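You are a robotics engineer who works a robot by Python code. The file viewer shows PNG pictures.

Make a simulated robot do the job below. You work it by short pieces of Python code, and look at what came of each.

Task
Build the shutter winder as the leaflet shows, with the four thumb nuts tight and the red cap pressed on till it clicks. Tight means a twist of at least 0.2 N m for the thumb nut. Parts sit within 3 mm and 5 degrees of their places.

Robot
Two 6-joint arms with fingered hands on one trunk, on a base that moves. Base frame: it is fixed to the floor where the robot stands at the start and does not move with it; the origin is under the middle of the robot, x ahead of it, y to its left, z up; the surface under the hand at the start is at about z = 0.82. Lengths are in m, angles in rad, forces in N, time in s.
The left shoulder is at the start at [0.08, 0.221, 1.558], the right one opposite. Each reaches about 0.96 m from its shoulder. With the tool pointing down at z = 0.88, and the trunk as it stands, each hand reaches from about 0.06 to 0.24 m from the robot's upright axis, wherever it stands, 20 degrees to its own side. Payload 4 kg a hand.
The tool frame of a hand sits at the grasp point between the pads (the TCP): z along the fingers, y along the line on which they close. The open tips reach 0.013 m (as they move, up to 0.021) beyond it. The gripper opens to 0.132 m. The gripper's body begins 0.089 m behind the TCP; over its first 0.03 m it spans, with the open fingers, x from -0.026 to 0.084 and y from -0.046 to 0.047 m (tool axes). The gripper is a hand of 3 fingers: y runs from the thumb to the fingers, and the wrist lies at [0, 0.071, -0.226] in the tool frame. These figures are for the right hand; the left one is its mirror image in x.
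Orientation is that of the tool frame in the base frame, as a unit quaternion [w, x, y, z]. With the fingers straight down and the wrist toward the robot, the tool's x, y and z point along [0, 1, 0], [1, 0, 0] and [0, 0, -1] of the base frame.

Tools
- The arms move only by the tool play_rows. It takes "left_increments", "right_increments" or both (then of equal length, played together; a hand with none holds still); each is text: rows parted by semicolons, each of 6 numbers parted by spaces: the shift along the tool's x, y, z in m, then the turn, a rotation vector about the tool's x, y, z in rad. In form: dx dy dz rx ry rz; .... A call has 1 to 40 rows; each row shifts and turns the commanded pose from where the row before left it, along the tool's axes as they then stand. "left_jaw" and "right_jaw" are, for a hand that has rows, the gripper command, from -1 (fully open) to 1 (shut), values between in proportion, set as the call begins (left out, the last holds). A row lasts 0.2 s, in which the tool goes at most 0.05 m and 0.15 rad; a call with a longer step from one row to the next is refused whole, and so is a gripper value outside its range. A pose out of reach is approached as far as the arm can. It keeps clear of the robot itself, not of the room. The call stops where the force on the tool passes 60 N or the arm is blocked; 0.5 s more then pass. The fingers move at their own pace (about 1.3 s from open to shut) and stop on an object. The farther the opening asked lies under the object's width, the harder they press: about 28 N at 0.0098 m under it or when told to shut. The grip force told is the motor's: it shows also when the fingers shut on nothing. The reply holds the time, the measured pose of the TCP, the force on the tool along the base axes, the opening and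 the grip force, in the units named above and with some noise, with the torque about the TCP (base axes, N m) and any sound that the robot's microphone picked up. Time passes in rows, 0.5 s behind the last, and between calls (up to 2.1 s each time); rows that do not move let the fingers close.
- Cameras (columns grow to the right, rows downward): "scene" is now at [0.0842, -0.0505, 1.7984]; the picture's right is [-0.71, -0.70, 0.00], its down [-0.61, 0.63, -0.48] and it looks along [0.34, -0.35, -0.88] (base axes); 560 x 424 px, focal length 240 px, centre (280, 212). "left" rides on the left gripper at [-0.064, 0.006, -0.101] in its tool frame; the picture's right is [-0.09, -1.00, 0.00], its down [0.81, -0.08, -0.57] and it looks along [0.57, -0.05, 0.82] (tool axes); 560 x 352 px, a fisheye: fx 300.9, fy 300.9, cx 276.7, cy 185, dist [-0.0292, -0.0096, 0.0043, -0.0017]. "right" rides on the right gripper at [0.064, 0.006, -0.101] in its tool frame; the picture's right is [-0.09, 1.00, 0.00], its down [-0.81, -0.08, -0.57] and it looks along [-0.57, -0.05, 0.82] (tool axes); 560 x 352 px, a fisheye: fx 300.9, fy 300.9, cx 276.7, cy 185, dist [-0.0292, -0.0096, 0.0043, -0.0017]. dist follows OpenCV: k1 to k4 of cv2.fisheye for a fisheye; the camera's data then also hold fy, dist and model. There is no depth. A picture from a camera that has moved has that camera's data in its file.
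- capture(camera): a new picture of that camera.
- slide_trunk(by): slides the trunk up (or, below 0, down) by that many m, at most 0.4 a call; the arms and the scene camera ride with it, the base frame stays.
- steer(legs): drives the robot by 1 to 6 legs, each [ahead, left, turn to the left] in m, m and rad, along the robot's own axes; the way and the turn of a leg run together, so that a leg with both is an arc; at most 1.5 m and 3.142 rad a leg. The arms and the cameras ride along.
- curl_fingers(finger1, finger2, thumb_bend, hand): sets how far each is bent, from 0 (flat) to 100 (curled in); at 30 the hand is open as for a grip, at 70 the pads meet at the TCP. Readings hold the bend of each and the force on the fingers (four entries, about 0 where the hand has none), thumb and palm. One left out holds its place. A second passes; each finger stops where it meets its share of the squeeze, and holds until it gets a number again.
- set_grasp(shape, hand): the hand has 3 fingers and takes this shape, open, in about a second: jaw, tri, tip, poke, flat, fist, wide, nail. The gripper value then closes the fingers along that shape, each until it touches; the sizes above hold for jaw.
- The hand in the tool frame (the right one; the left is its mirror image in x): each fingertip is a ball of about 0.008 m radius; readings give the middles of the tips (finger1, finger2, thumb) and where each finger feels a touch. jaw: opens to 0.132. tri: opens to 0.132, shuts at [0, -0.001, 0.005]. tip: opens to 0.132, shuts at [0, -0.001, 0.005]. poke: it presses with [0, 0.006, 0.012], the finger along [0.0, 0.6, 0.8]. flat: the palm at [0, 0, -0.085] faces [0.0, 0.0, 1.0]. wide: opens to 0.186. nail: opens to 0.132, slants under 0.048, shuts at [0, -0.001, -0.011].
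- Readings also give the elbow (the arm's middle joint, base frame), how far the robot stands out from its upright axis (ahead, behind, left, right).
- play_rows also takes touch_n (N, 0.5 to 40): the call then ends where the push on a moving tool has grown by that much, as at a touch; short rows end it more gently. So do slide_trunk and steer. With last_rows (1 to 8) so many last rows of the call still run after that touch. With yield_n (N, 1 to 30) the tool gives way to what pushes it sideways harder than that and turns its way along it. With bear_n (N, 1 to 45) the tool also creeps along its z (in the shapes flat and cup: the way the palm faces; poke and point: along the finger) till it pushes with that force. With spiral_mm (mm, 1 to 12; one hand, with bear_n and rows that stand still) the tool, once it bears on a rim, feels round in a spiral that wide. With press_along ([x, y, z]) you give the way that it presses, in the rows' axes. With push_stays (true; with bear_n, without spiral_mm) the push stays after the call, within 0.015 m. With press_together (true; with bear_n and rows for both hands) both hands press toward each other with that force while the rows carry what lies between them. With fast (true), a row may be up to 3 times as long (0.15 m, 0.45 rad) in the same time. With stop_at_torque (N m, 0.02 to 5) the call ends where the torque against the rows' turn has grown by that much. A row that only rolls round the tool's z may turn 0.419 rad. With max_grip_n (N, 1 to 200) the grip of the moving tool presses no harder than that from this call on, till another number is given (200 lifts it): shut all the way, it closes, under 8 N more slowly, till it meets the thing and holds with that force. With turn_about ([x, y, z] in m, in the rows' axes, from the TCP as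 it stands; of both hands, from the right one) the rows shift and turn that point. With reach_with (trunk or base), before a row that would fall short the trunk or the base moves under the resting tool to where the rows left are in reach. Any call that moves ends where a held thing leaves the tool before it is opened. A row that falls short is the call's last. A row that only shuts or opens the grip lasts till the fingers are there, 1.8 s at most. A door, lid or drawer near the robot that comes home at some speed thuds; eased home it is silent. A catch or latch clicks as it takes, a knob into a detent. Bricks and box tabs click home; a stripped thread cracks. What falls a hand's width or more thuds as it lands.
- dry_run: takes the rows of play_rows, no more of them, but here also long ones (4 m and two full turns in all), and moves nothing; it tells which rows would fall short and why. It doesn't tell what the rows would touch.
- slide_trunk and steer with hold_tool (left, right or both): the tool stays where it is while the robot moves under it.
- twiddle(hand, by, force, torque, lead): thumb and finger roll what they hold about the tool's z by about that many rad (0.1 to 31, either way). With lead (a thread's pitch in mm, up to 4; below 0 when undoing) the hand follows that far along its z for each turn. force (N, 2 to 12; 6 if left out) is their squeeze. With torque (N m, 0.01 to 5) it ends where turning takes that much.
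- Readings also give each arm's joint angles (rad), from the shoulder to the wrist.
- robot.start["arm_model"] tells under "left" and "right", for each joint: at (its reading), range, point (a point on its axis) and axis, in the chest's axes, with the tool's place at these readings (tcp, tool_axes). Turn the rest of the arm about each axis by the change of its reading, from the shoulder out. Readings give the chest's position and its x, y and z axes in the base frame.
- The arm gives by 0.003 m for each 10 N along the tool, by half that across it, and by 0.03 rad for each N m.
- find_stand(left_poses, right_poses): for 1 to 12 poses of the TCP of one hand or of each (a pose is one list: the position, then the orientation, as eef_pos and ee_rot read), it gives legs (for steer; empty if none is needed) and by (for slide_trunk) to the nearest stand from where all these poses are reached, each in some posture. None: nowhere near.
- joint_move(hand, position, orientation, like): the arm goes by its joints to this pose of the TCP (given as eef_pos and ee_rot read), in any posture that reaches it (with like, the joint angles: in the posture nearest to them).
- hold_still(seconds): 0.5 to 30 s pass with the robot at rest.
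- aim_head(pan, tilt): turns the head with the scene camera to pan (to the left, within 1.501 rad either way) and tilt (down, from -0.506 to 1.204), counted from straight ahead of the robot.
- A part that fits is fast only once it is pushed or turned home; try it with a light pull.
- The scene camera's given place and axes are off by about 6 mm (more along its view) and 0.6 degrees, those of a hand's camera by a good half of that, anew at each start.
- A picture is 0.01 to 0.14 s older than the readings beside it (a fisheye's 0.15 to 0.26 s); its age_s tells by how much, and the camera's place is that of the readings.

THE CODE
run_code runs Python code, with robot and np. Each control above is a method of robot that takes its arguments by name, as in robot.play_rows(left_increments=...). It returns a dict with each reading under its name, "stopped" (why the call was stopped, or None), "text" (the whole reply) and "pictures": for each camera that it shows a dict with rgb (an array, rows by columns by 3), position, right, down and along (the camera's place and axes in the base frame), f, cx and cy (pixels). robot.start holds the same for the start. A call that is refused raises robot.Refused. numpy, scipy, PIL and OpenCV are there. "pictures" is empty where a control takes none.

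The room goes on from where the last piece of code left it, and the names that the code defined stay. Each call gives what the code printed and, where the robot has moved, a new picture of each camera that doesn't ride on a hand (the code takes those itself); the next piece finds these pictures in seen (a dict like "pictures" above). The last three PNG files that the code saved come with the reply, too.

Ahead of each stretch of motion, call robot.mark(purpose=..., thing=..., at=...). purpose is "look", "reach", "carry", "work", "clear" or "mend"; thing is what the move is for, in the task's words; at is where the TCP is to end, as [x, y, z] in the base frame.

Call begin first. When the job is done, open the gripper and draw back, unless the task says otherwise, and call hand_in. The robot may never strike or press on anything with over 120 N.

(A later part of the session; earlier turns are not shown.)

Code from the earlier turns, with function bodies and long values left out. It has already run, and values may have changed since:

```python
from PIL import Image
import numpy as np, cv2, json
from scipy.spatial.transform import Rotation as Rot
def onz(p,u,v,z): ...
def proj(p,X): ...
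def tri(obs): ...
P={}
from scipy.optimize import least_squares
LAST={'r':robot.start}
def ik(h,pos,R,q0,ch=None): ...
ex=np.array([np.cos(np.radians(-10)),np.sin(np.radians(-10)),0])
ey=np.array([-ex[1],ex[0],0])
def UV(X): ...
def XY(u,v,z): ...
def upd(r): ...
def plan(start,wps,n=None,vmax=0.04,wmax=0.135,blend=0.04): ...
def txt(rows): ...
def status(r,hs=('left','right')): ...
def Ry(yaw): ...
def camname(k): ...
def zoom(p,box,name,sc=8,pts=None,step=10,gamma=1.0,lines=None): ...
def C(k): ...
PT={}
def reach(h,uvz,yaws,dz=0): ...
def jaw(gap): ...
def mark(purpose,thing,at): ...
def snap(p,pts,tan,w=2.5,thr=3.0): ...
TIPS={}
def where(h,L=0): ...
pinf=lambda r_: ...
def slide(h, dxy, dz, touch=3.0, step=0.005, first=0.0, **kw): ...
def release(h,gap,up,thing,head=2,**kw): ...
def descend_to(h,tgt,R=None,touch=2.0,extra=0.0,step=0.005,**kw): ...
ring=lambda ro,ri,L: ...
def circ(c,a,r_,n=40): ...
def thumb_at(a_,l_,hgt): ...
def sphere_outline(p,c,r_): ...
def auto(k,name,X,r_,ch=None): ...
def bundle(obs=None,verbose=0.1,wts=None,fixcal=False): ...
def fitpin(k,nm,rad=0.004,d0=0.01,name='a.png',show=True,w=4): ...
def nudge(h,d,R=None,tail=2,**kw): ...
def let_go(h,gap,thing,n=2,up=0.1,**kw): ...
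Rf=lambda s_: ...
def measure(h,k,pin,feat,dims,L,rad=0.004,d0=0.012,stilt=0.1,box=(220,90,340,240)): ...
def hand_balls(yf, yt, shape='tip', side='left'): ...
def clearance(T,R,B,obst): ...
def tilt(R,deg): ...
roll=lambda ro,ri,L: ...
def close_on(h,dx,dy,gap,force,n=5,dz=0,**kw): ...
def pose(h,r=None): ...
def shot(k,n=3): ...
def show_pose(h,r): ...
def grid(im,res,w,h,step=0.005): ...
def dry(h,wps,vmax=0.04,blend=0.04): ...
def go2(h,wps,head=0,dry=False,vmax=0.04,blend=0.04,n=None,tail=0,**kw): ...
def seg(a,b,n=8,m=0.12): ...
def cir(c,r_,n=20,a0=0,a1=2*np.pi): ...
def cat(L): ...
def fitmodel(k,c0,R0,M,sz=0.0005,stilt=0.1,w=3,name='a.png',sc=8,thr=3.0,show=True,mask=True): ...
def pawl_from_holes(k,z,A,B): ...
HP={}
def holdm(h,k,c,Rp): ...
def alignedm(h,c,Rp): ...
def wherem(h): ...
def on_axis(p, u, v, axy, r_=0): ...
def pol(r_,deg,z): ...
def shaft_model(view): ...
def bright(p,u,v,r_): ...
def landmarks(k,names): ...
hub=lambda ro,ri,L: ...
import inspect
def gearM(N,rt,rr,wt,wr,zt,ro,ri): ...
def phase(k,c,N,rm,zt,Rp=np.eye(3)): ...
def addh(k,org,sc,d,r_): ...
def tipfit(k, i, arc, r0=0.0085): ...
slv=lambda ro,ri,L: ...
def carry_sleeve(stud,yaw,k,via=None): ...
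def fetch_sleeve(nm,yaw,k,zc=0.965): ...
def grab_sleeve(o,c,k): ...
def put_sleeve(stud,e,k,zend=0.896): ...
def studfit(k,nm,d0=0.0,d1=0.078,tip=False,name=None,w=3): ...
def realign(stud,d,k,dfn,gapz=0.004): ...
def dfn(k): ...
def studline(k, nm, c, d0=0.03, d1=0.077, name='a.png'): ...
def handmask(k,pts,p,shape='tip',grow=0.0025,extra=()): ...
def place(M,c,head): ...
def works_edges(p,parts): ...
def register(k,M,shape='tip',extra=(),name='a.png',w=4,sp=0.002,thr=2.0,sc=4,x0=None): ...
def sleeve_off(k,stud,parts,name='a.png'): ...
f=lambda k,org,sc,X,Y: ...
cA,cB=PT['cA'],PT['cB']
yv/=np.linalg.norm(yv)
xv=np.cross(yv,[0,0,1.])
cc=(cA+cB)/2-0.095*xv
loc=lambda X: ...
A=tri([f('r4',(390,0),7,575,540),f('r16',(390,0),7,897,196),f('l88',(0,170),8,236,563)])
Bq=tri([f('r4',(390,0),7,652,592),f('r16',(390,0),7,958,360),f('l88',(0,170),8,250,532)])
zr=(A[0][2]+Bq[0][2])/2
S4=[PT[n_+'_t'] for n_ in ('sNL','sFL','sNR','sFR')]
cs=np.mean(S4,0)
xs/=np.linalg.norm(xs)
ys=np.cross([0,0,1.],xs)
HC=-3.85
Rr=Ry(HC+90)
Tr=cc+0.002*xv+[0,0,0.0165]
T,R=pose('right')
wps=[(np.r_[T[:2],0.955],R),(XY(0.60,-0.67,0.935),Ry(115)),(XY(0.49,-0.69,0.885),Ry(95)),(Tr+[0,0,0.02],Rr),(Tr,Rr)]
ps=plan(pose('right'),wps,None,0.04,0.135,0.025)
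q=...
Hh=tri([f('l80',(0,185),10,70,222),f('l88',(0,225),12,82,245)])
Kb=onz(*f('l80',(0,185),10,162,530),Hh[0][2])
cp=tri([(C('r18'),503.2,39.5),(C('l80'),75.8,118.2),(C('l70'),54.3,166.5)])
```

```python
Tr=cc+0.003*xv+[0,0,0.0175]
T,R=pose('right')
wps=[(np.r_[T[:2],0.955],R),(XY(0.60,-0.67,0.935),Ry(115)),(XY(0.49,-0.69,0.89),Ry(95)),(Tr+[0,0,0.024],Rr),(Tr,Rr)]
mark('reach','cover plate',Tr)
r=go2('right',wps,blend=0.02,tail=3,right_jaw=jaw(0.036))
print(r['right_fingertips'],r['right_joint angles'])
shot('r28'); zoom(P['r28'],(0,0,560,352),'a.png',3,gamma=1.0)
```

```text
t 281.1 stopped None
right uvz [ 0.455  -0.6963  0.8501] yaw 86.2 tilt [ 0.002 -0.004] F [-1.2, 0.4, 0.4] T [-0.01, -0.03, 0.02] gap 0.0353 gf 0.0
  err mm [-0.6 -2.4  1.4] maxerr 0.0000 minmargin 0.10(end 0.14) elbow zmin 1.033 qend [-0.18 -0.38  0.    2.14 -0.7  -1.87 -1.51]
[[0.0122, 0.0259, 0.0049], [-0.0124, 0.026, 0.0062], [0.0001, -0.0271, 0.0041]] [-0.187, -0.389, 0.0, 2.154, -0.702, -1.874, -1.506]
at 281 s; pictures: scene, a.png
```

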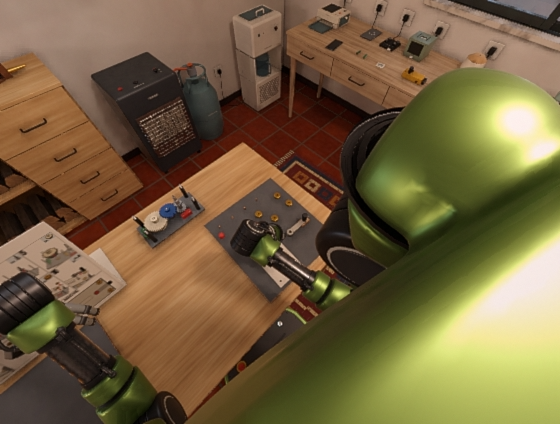

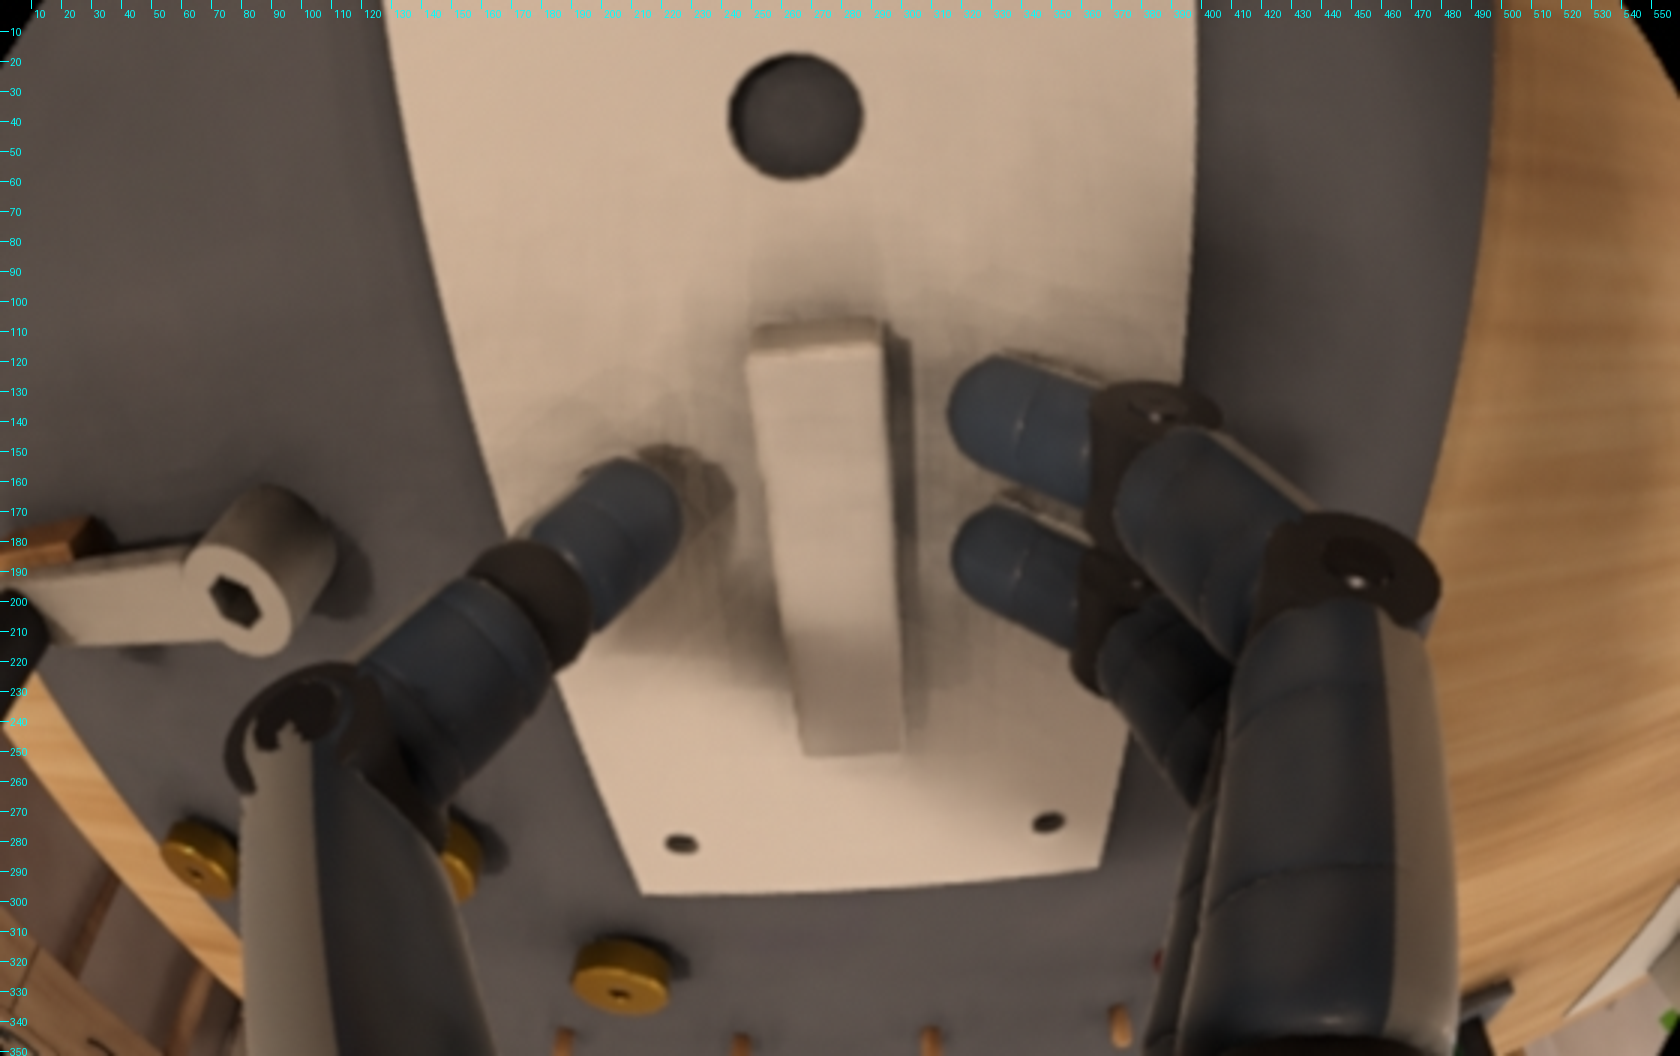

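```python
SHAPE={'left':'tip','right':'tip'}
def fingermask(k,pts,p):
    if k not in TIPS: return np.zeros(len(pts),bool)
    return handmask(k,pts,p,SHAPE[camname(k)],grow=0.002)
def coverM(hx=0.1147,hy=0.0545,rh=0.0034,rs=0.0087,sx=-0.0484):
    return cat([seg((hx,-hy,0),(hx,hy,0),30,0.03),seg((-hx,hy,0),(hx,hy,0),60,0.02),seg((-hx,-hy,0),(hx,-hy,0),60,0.02),seg((-hx,-hy,0),(-hx,hy,0),20,0.03),cir((sx,0,0),rs,40)]+[cir((a_*0.095,b_*0.04,0),rh,16) for a_ in (1,-1) for b_ in (1,-1)])
def fitdims(k,c,Rp,Mf,d0,sd,sz=0.0005,stilt=0.01,w=2.5):
    p=C(k); x=np.zeros(6+len(d0)); d0=np.array(d0)
    def un(x):
        X,Tn=Mf(*(d0+x[6:])); R=Rot.from_rotvec(x[3:6]).as_matrix()@Rp; return c+x[:3]+X@R.T,Tn@R.T
    for it in range(5):
        pts,tn=un(x); E,nr,ok=snap(p,pts,tn,w if it<2 else 1.25,2.0); ok&=~fingermask(k,pts,p)
        s_=least_squares(lambda x:np.r_[(((proj(p,un(x)[0])-E)*nr).sum(1)/0.4)[ok],x[:2]/0.01,x[2]/sz*3,x[3:5]/stilt*3,x[6:]/sd*3],x,loss='soft_l1',x_scale=1e-3); x=s_.x
    print(np.round((d0+x[6:])*1000,2),np.round(x[:6]*1000,1),np.round(np.median(np.abs(s_.fun[:ok.sum()]))*0.4,2)); return d0+x[6:]
Rc0=np.stack([xv,yv,[0,0,1.]],1); MC=coverM()
cv,Rv=fitmodel('r28',cc,Rc0,MC,sz=0.002,stilt=0.01,w=6,name='a.png',sc=4)
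dC=fitdims('r28',cv,Rv,coverM,[0.1147,0.0545,0.0034,0.0087,-0.0484],0.001,sz=0.002,stilt=0.01)
T,R=pose('right'); print(np.round(R.T@(cv-T)*1000,1))
```

```text
fit [ 0.4532 -0.6944  0.831 ] heading -4.0 up [-0.005  0.003] n 161 res 0.13
[115.23  54.3    3.23   8.58 -47.95] [-0.5  0.2  0.4 -0.4  2.3 -0.4] 0.07
[ 2.   1.9 19. ]
at 281 s; pictures: a.png
```

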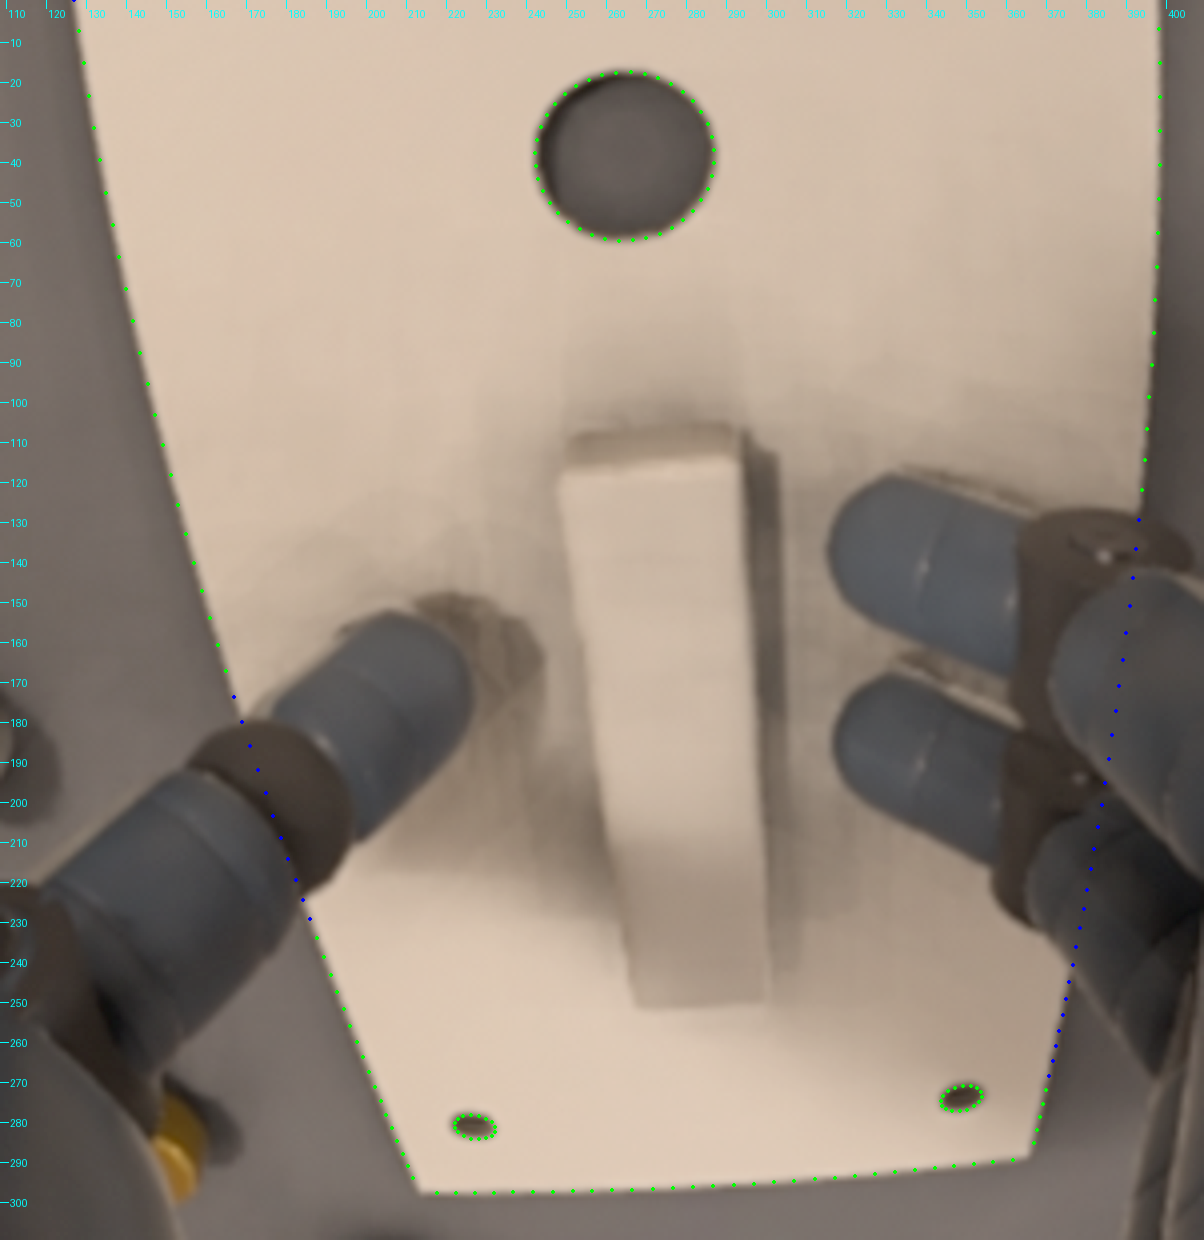

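```python
MC=coverM(0.1151,0.0544,0.0033,0.0086,-0.0481)
r=upd(robot.play_rows(right_increments=txt([np.array([0,0.0019,0.003,0,0,0])]+[np.array([0,0,0.0015,0,0,0])]*3),right_jaw=jaw(0.028),touch_n=1.5)); status(r,('right',))
r=close_on('right',0,0,0.003,22,n=4)
shot('r29'); cv,Rv=fitmodel('r29',cv,Rv,MC,sz=0.002,stilt=0.03,w=4,name='a.png',sc=4); holdm('right','r29',cv,Rv)
```

```text
t 282.4 stopped stopped in row 4 (right hand): the force on the tool changed by as much as was asked; the commanded pose now lies on the row's line, as far along as the tool got
right uvz [ 0.4552 -0.6942  0.8463] yaw 86.2 tilt [ 0.002 -0.002] F [0.6, -0.2, 2.1] T [0.04, 0.01, -0.02] gap 0.027 gf 0.1
t 283.6 stopped None
right uvz [ 0.4556 -0.6938  0.8459] yaw 86.2 tilt [ 0.    -0.002] F [0.5, -0.2, 0.4] T [0.11, 0.01, 0.01] gap 0.0146 gf 22.0
[[0.0115, 0.0143, 0.0051], [-0.0123, 0.0139, 0.0052], [0.0006, -0.0149, 0.0035]] [[0.0111, 0.0101, 0.0065], [-0.0118, 0.009, 0.0047], [-0.0004, -0.0088, 0.0036]] [12.2, 10.5, 0.0, 0.0, 20.2, 0.0]
fit [ 0.4535 -0.6938  0.831 ] heading -4.0 up [-0.004  0.002] n 154 res 0.1
in hand [ 0.0021 -0.0001  0.0149] [   0.3   -0.1 -179.6]
at 284 s; pictures: scene, a.png
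```

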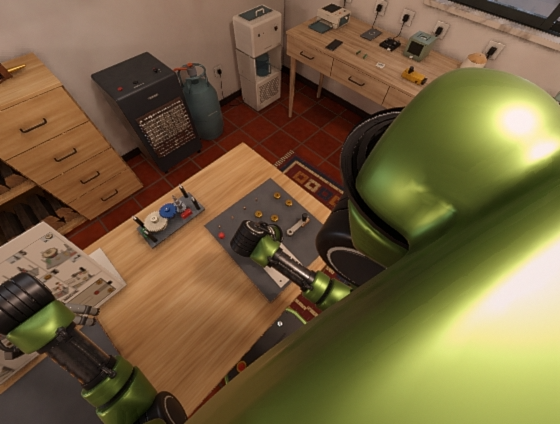

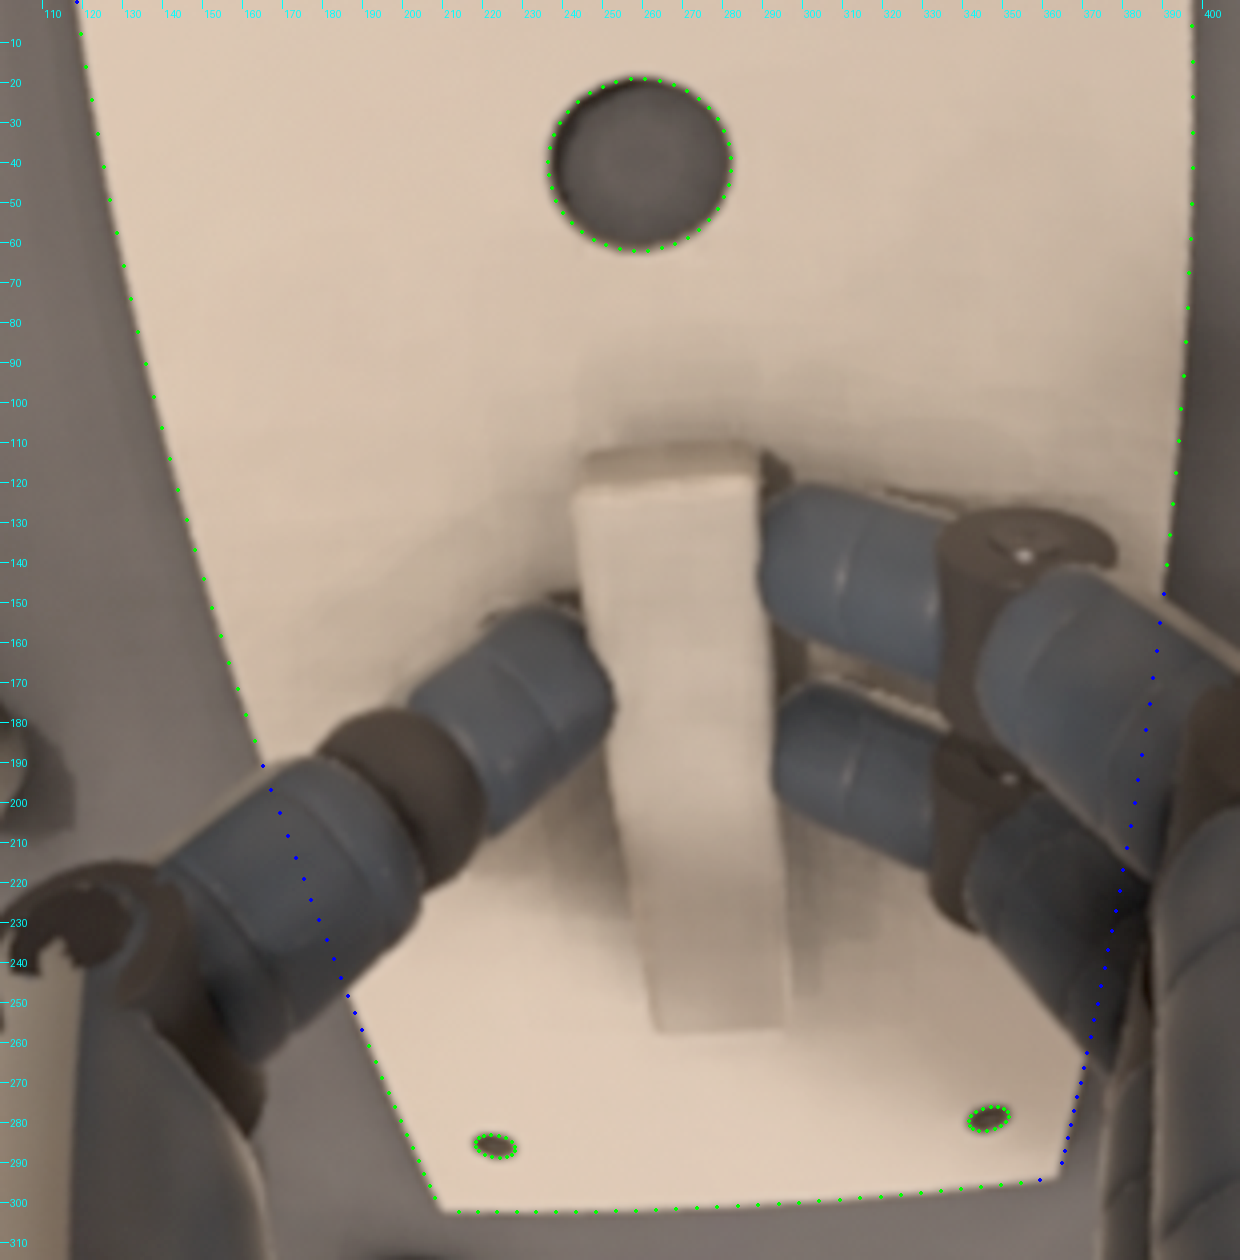

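```python
Rs=np.stack([xs,ys,[0,0,1.]],1)
Tt,Rt=alignedm('right',np.r_[cs[:2],0.947],Rs); mark('carry','cover plate',np.r_[Tt[:2],0.915])
T,R=pose('right')
r=go2('right',[(T+[0,0,0.028],R)],vmax=0.012,tail=2)
print(r['right_fingertips'],r['right_finger forces'])
shot('r30'); c0,R0=wherem('right'); cv,Rv=fitmodel('r30',c0,R0,MC,sz=0.002,stilt=0.1,w=7,name='a.png',sc=3); holdm('right','r30',cv,Rv)
```

```text
t 284.8 stopped None
right uvz [ 0.4561 -0.6951  0.8738] yaw 86.4 tilt [ 0.    -0.004] F [0.4, 0.7, -1.2] T [-0.01, 0.03, 0.02] gap 0.0146 gf 21.8
  err mm [ 0.5 -1.2 -0.1] maxerr 0.0000 minmargin 0.08(end 0.08) elbow zmin 1.046 qend [-0.18 -0.37  0.    2.21 -0.72 -1.93 -1.56]
[[0.0115, 0.0143, 0.0051], [-0.0123, 0.0139, 0.0052], [0.0006, -0.0149, 0.0035]] [10.3, 10.3, 0.0, 0.0, 21.2, 0.1]
fit [ 0.4542 -0.695   0.8593] heading -3.9 up [-0.006  0.017] n 138 res 0.08
in hand [0.0019 0.     0.0145] [   0.5    1.2 -179.7]
at 285 s; pictures: scene, a.png
```

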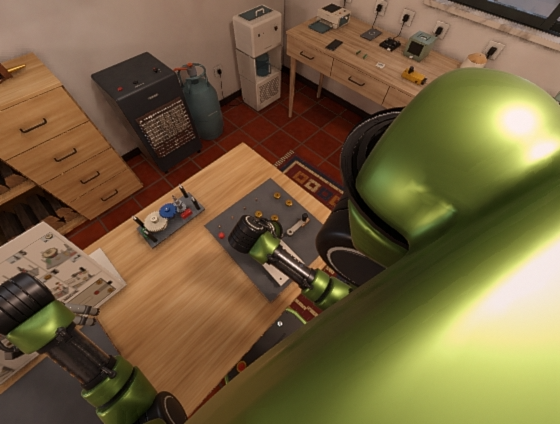

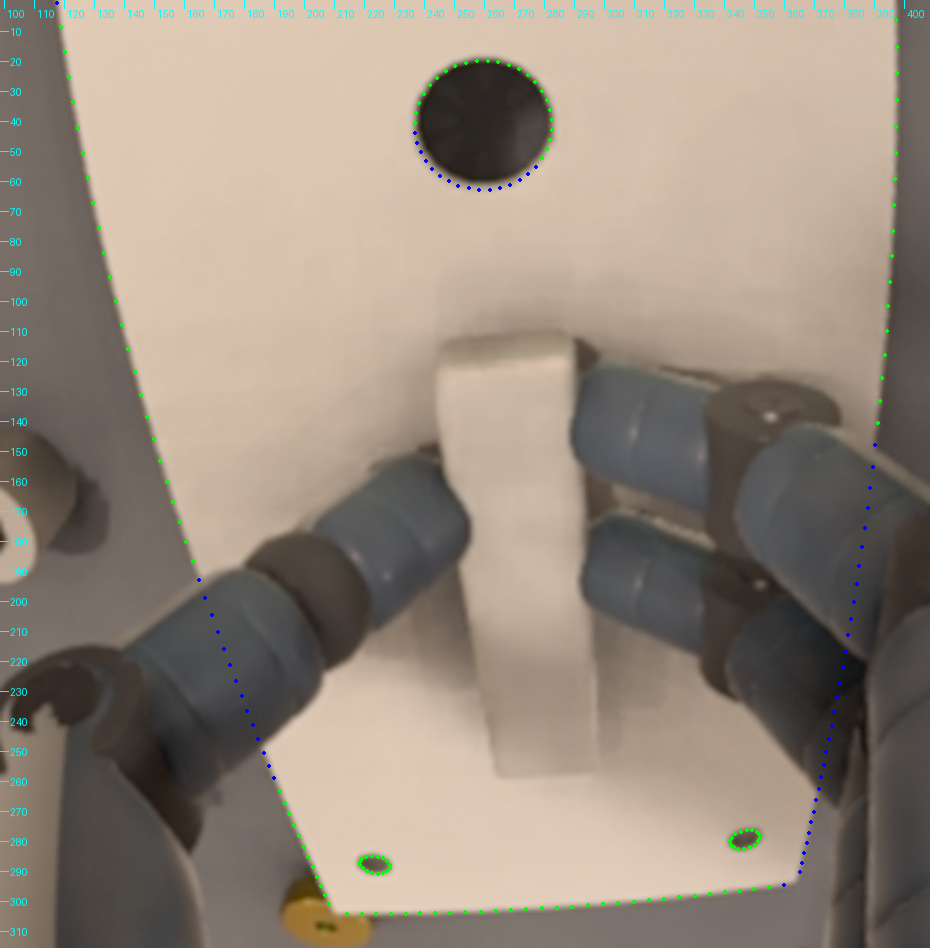

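```python
Tt,Rt=alignedm('right',np.r_[cs[:2],0.947],Rs)
wps=[(XY(0.52,-0.68,0.915),Ry(102)),(XY(0.62,-0.63,0.965),Ry(132)),(XY(0.75,-0.555,0.972),Ry(168)),(np.r_[Tt[:2],0.972],Rt),(Tt,Rt)]
ps=plan(pose('right'),wps,200,0.03,0.135,0.02)
obs={'knob':(PT['knob'],0.012,0.885),'hub':(PT['crank'],0.014,0.85),'cap':(PT['cap'],0.01,0.845),'shaft':(PT['pR_t'],0.006,0.937)}
obs.update({n_:(PT[n_+'_t'],0.008,0.912) for n_ in ('sNL','sFL','sNR','sFR')}); obs.update({n_:(PT[n_],0.014,0.842) for n_ in ('n1','n2','n3','n4')})
mn={}
for p_,R_ in ps:
    c_=p_+R_@HP['right'][0]; Rp_=R_@HP['right'][1]
    for n_,(X,r_,z_) in obs.items():
        q=Rp_.T@(np.r_[X[:2],z_]-c_); dd=np.linalg.norm(np.maximum([np.hypot(max(abs(q[0])-0.115,0),max(abs(q[1])-0.055,0))-r_,-q[2]-0.004],0)); mn[n_]=min(mn.get(n_,9),round(dd*1000))
print(mn); dry('right',wps,vmax=0.03,blend=0.02)
assert min(mn.values())>=5
r=go2('right',wps,vmax=0.03,blend=0.02,tail=3)
print(r['right_fingertips'],r['right_finger forces'])
shot('r31'); c0,R0=wherem('right'); cv,Rv=fitmodel('r31',c0,R0,MC,sz=0.002,stilt=0.1,w=5,name='a.png',sc=3); holdm('right','r31',cv,Rv)
zoom(P['r31'],(0,0,560,352),'b.png',2); shot('l89'); zoom(P['l89'],(140,240,320,352),'c.png',6)
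```

```text
{'knob': 9, 'hub': 9, 'cap': 9, 'shaft': 6, 'sNL': 9, 'sFL': 9, 'sNR': 9, 'sFR': 9, 'n1': 9, 'n2': 9, 'n3': 9, 'n4': 9}
17 maxerr 0.0000 minmargin 0.09(end 0.12) elbow zmin 1.033 qend [-0.25  0.53  0.    1.4  -0.16 -1.27 -2.88] 
   every row is in reach
t 288.9 stopped None
right uvz [ 0.8298 -0.5306  0.961 ] yaw 179.1 tilt [-0.011 -0.001] F [-0.1, -0.9, -1.4] T [0.01, -0.01, -0.02] gap 0.0147 gf 22.2
  err mm [ 1.3 -0.9 -0.5] maxerr 0.0000 minmargin 0.09(end 0.12) elbow zmin 1.033 qend [-0.25  0.53  0.    1.4  -0.16 -1.27 -2.88]
[[0.0115, 0.0143, 0.0051], [-0.0123, 0.0139, 0.0052], [0.0006, -0.0149, 0.0035]] [10.3, 10.2, 0.0, 0.0, 20.8, 0.1]
fit [ 0.8298 -0.5326  0.9465] heading 88.8 up [-0.009 -0.008] n 133 res 0.11
in hand [ 0.0021 -0.0001  0.0145] [   0.7    1.7 -179.7]
at 289 s; pictures: scene, a.png, b.png, c.png
```

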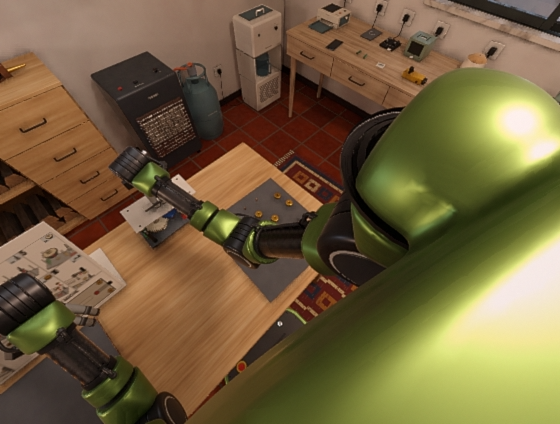

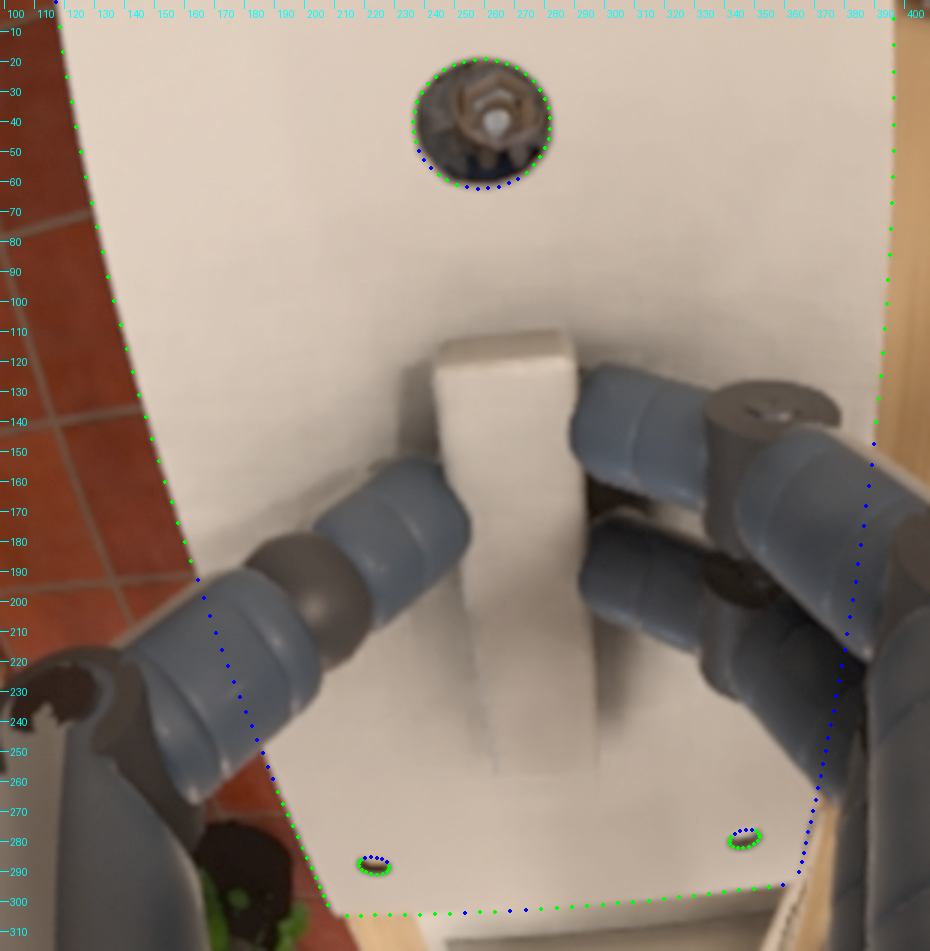

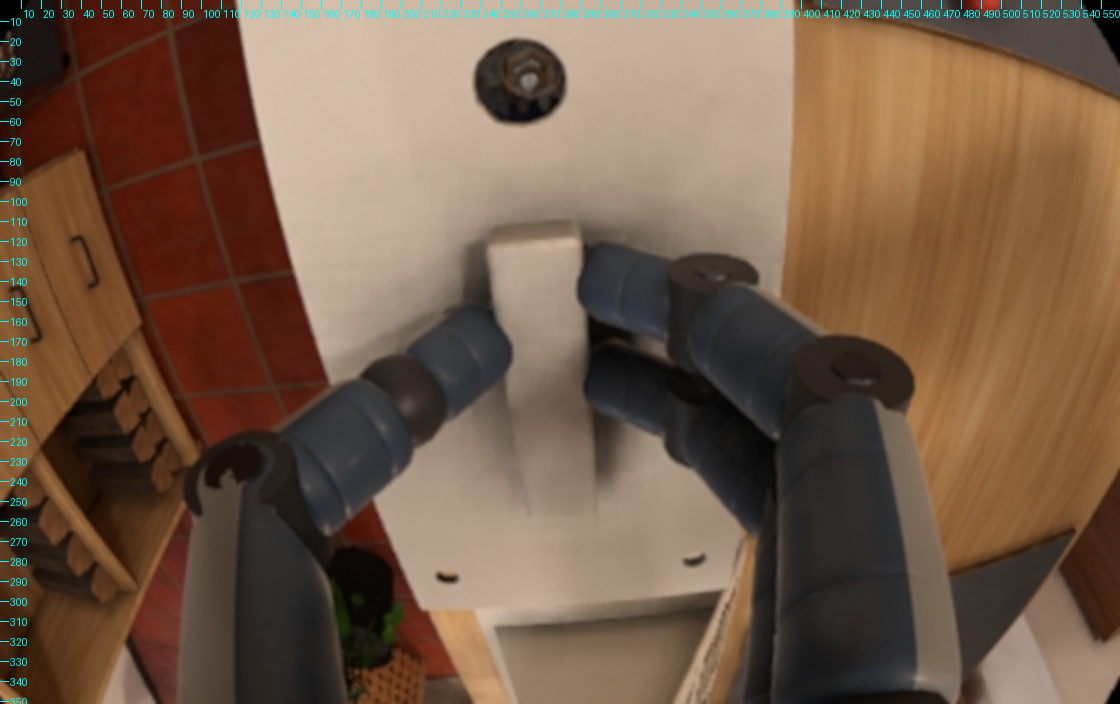

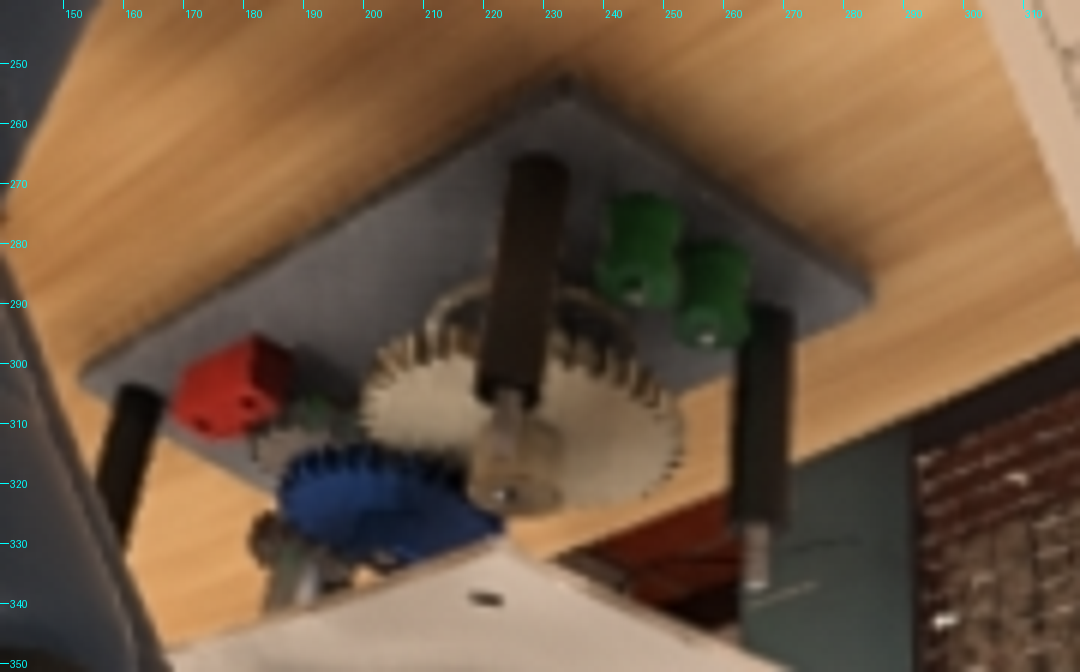

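```python
PT['tip']=np.r_[PT['pR_t'][:2],0.936]
d=landmarks('r31',[('tip',6)])
def cover_err(cv,Rv,d=np.zeros(3)):
    out=[]
    for n_,q in (('sNL',(0.095,0.04)),('sFL',(0.095,-0.04)),('sNR',(-0.095,0.04)),('sFR',(-0.095,-0.04))):
        out.append(UV(cs+Rs@np.r_[q,0]+d-(cv+Rv@np.r_[q,-0.004]))*1000)
    print('stud - hole (NL FL NR FR)',np.round(out,1).tolist())
cover_err(cv,Rv,d)
Tt,Rt=alignedm('right',np.r_[(cs+d)[:2],0.9200],Rs); T,R=pose('right')
r=go2('right',[(np.r_[Tt[:2],T[2]-0.006],Rt),(Tt,Rt)],vmax=0.008,blend=0.003,tail=3)
shot('r32'); c0,R0=wherem('right'); cv,Rv=fitmodel('r32',c0,R0,MC,sz=0.002,stilt=0.1,w=4,show=False); holdm('right','r32',cv,Rv)
d=landmarks('r32',[('tip',8)]); cover_err(cv,Rv,d)
zoom(P['r32'],(225,5,295,75),'a.png',12,pts=[proj(C('r32'),np.r_[PT['pR_t'][:2],z])[0] for z in (0.936,0.926,0.908)],gamma=0.8)
shot('l90'); p=C('l90')
zoom(P['l90'],(190,285,300,352),'c.png',10,gamma=0.8,pts=[proj(p,PT[n_])[0] for n_ in ('sNL_t','sFL_t')]+[proj(p,cv+Rv@np.array(q))[0] for q in ((0.095,0.04,0),(0.095,-0.04,0),(0.1151,0.0544,0),(0.1151,-0.0544,0))])
```

```text
tip [0.2 0.4]
stud - hole (NL FL NR FR) [[-1.5, 1.3, -31.2], [-1.5, 1.5, -31.9], [-1.2, 1.3, -29.6], [-1.2, 1.4, -30.3]]
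t 290.8 stopped None
right uvz [ 0.829  -0.5288  0.9359] yaw 179.1 tilt [-0.016 -0.007] F [-0.5, -0.1, -1.4] T [-0.03, 0.01, -0.01] gap 0.0147 gf 21.8
  err mm [0.4 0.3 1.4] maxerr 0.0000 minmargin 0.12(end 0.13) elbow zmin 1.101 qend [-0.26  0.51  0.    1.35 -0.17 -1.2  -2.87]
fit [ 0.8288 -0.5309  0.9211] heading 88.8 up [-0.001 -0.002] n 142 res 0.13
in hand [ 0.002  -0.0001  0.0148] [   0.7    1.5 -179.7]
  tip [0.5 0.9]
stud - hole (NL FL NR FR) [[-0.3, 0.1, -5.5], [-0.3, 0.3, -5.5], [0.2, 0.0, -5.2], [0.2, 0.3, -5.2]]
at 291 s; pictures: scene, a.png, c.png
```

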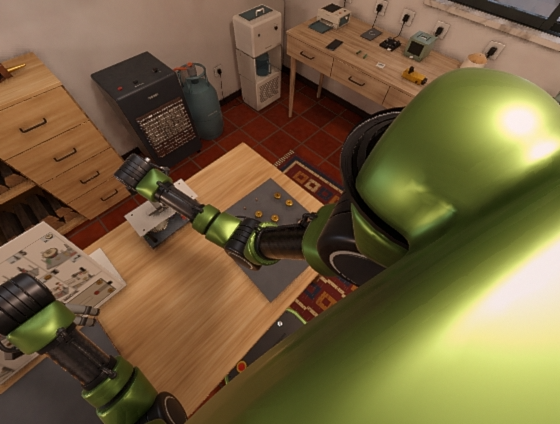

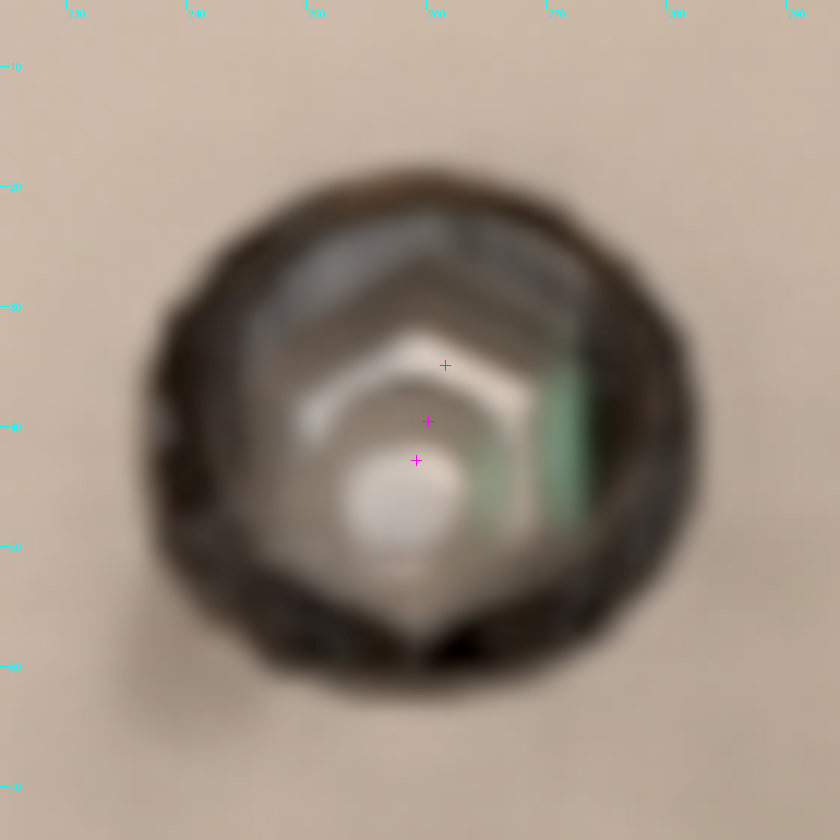

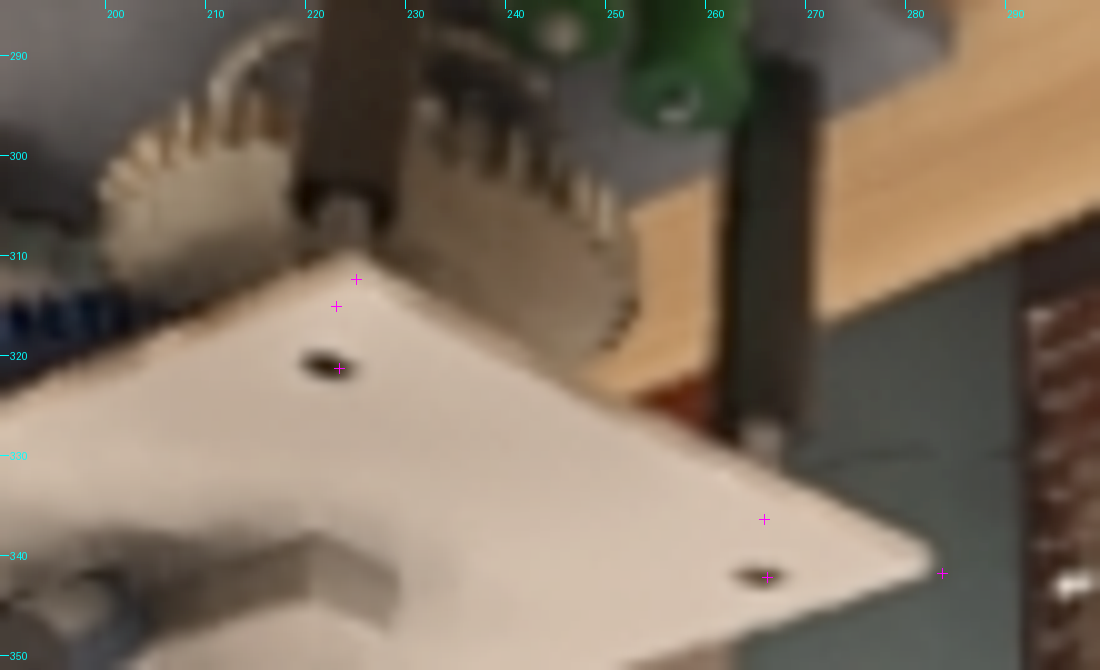

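```python
r=slide('right',None,0.023,touch=5,step=0.003)
print(r['right_finger forces'])
shot('r33'); c0,R0=wherem('right'); cv,Rv=fitmodel('r33',c0,R0,MC,sz=0.002,stilt=0.1,w=4,name='a.png',sc=3); cover_err(cv,Rv,d)
shot('l91'); zoom(P['l91'],(150,270,300,352),'c.png',8,gamma=0.8)
```

```text
t 293.2 stopped stopped in row 8 (right hand): the force on the tool changed by as much as was asked; the commanded pose now lies on the row's line, as far along as the tool got
right uvz [ 0.8288 -0.5301  0.915 ] yaw 179.0 tilt [-0.018 -0.006] F [0.3, 0.0, 0.1] T [0.03, -0.06, 0.03] gap 0.0149 gf 21.6
moved [ -0.1682  -1.3497 -20.9   ]
[11.0, 10.2, 0.1, 0.0, 23.0, 0.0]
fit [ 0.829  -0.5323  0.9003] heading 89.0 up [ 0.008 -0.005] n 130 res 0.15
stud - hole (NL FL NR FR) [[-0.0, 1.7, 14.6], [-0.0, 1.6, 15.2], [-0.3, 1.7, 15.6], [-0.3, 1.6, 16.2]]
at 293 s; pictures: scene, a.png, c.png
```

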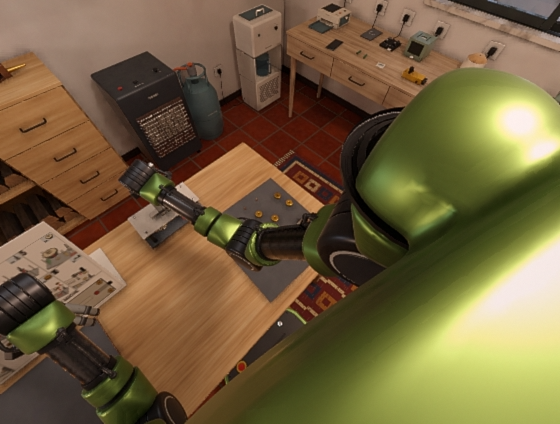

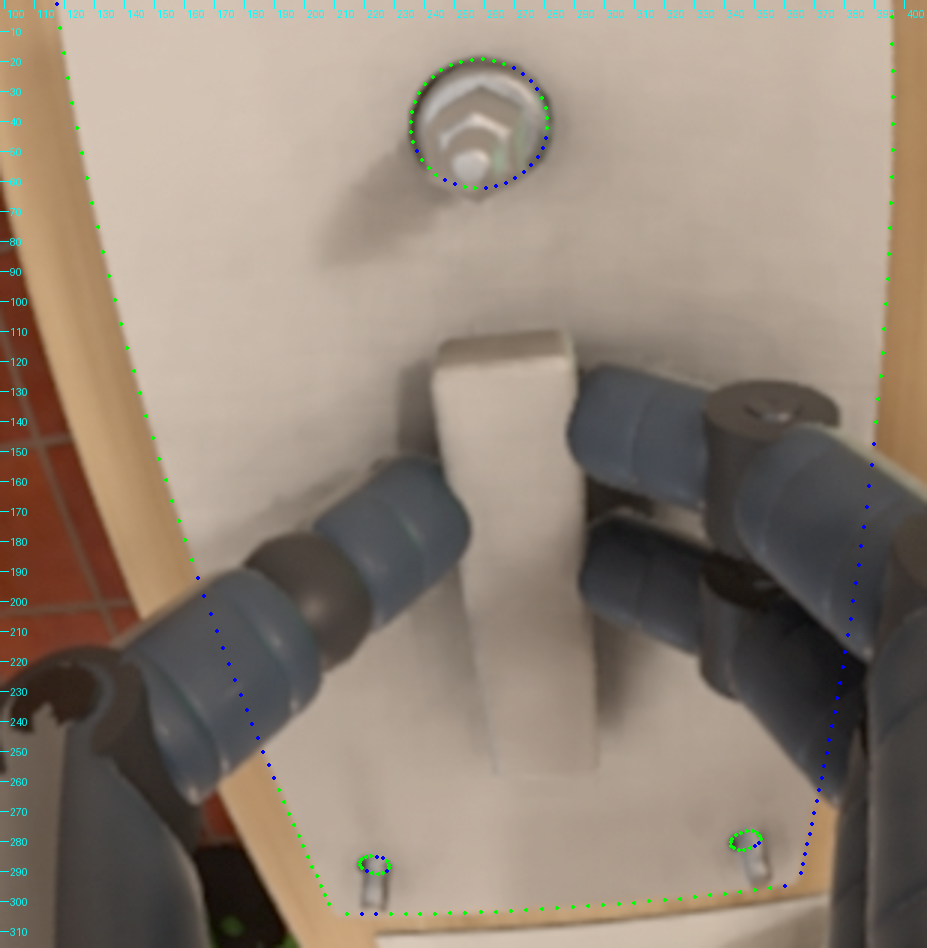

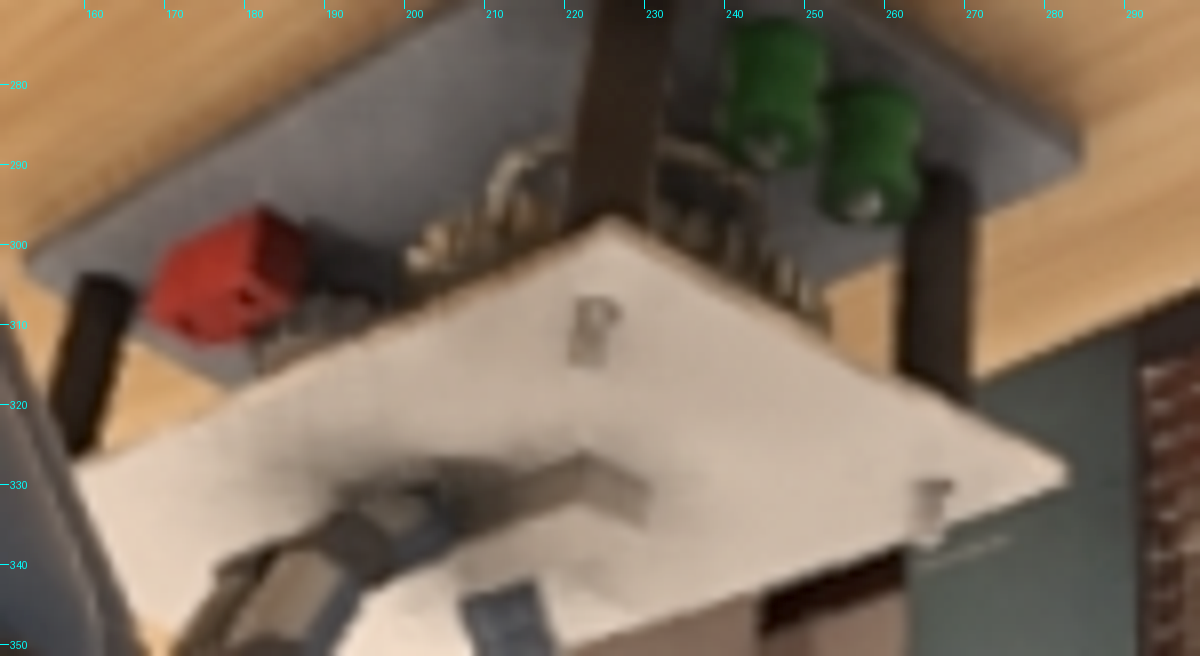

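```python
r=let_go('right',0.036,'cover plate',n=2)
shot('r34'); cv,Rv=fitmodel('r34',cv,Rv,MC,sz=0.002,stilt=0.1,w=4,show=False)
ims=[]
for k,n_ in (('r28','n4'),('r28','n2'),('r21','n4'),('r16','n4'),('l76','n3'),('l79','n3')):
    p=C(k); u_,v_=proj(p,PT[n_]-[0,0,0.005])[0]; s=int(0.022/np.linalg.norm(PT[n_]-p['position'])*300)
    L=[proj(p,cir(np.r_[PT[n_][:2],z],r_,40)[0]) for z,r_ in ((0.841,0.0135),(0.831,0.0135),(0.8275,0.007))]
    ims.append(zoom(p,(u_-s,v_-s,u_+s,v_+s),None,12,step=0,gamma=0.6,lines=L).resize((450,450),Image.LANCZOS))
W=Image.new('RGB',(1350,900))
for i,im in enumerate(ims): W.paste(im,(i%3*450,i//3*450))
W.save('a.png')
```

```text
released 295.1 0.0375 [0.0, 0.1, 0.1, 0.0, 2.5, 0.0]
fit [ 0.827  -0.5303  0.9008] heading 89.0 up [ 0.002 -0.006] n 135 res 0.16
at 295 s; pictures: scene, a.png
```

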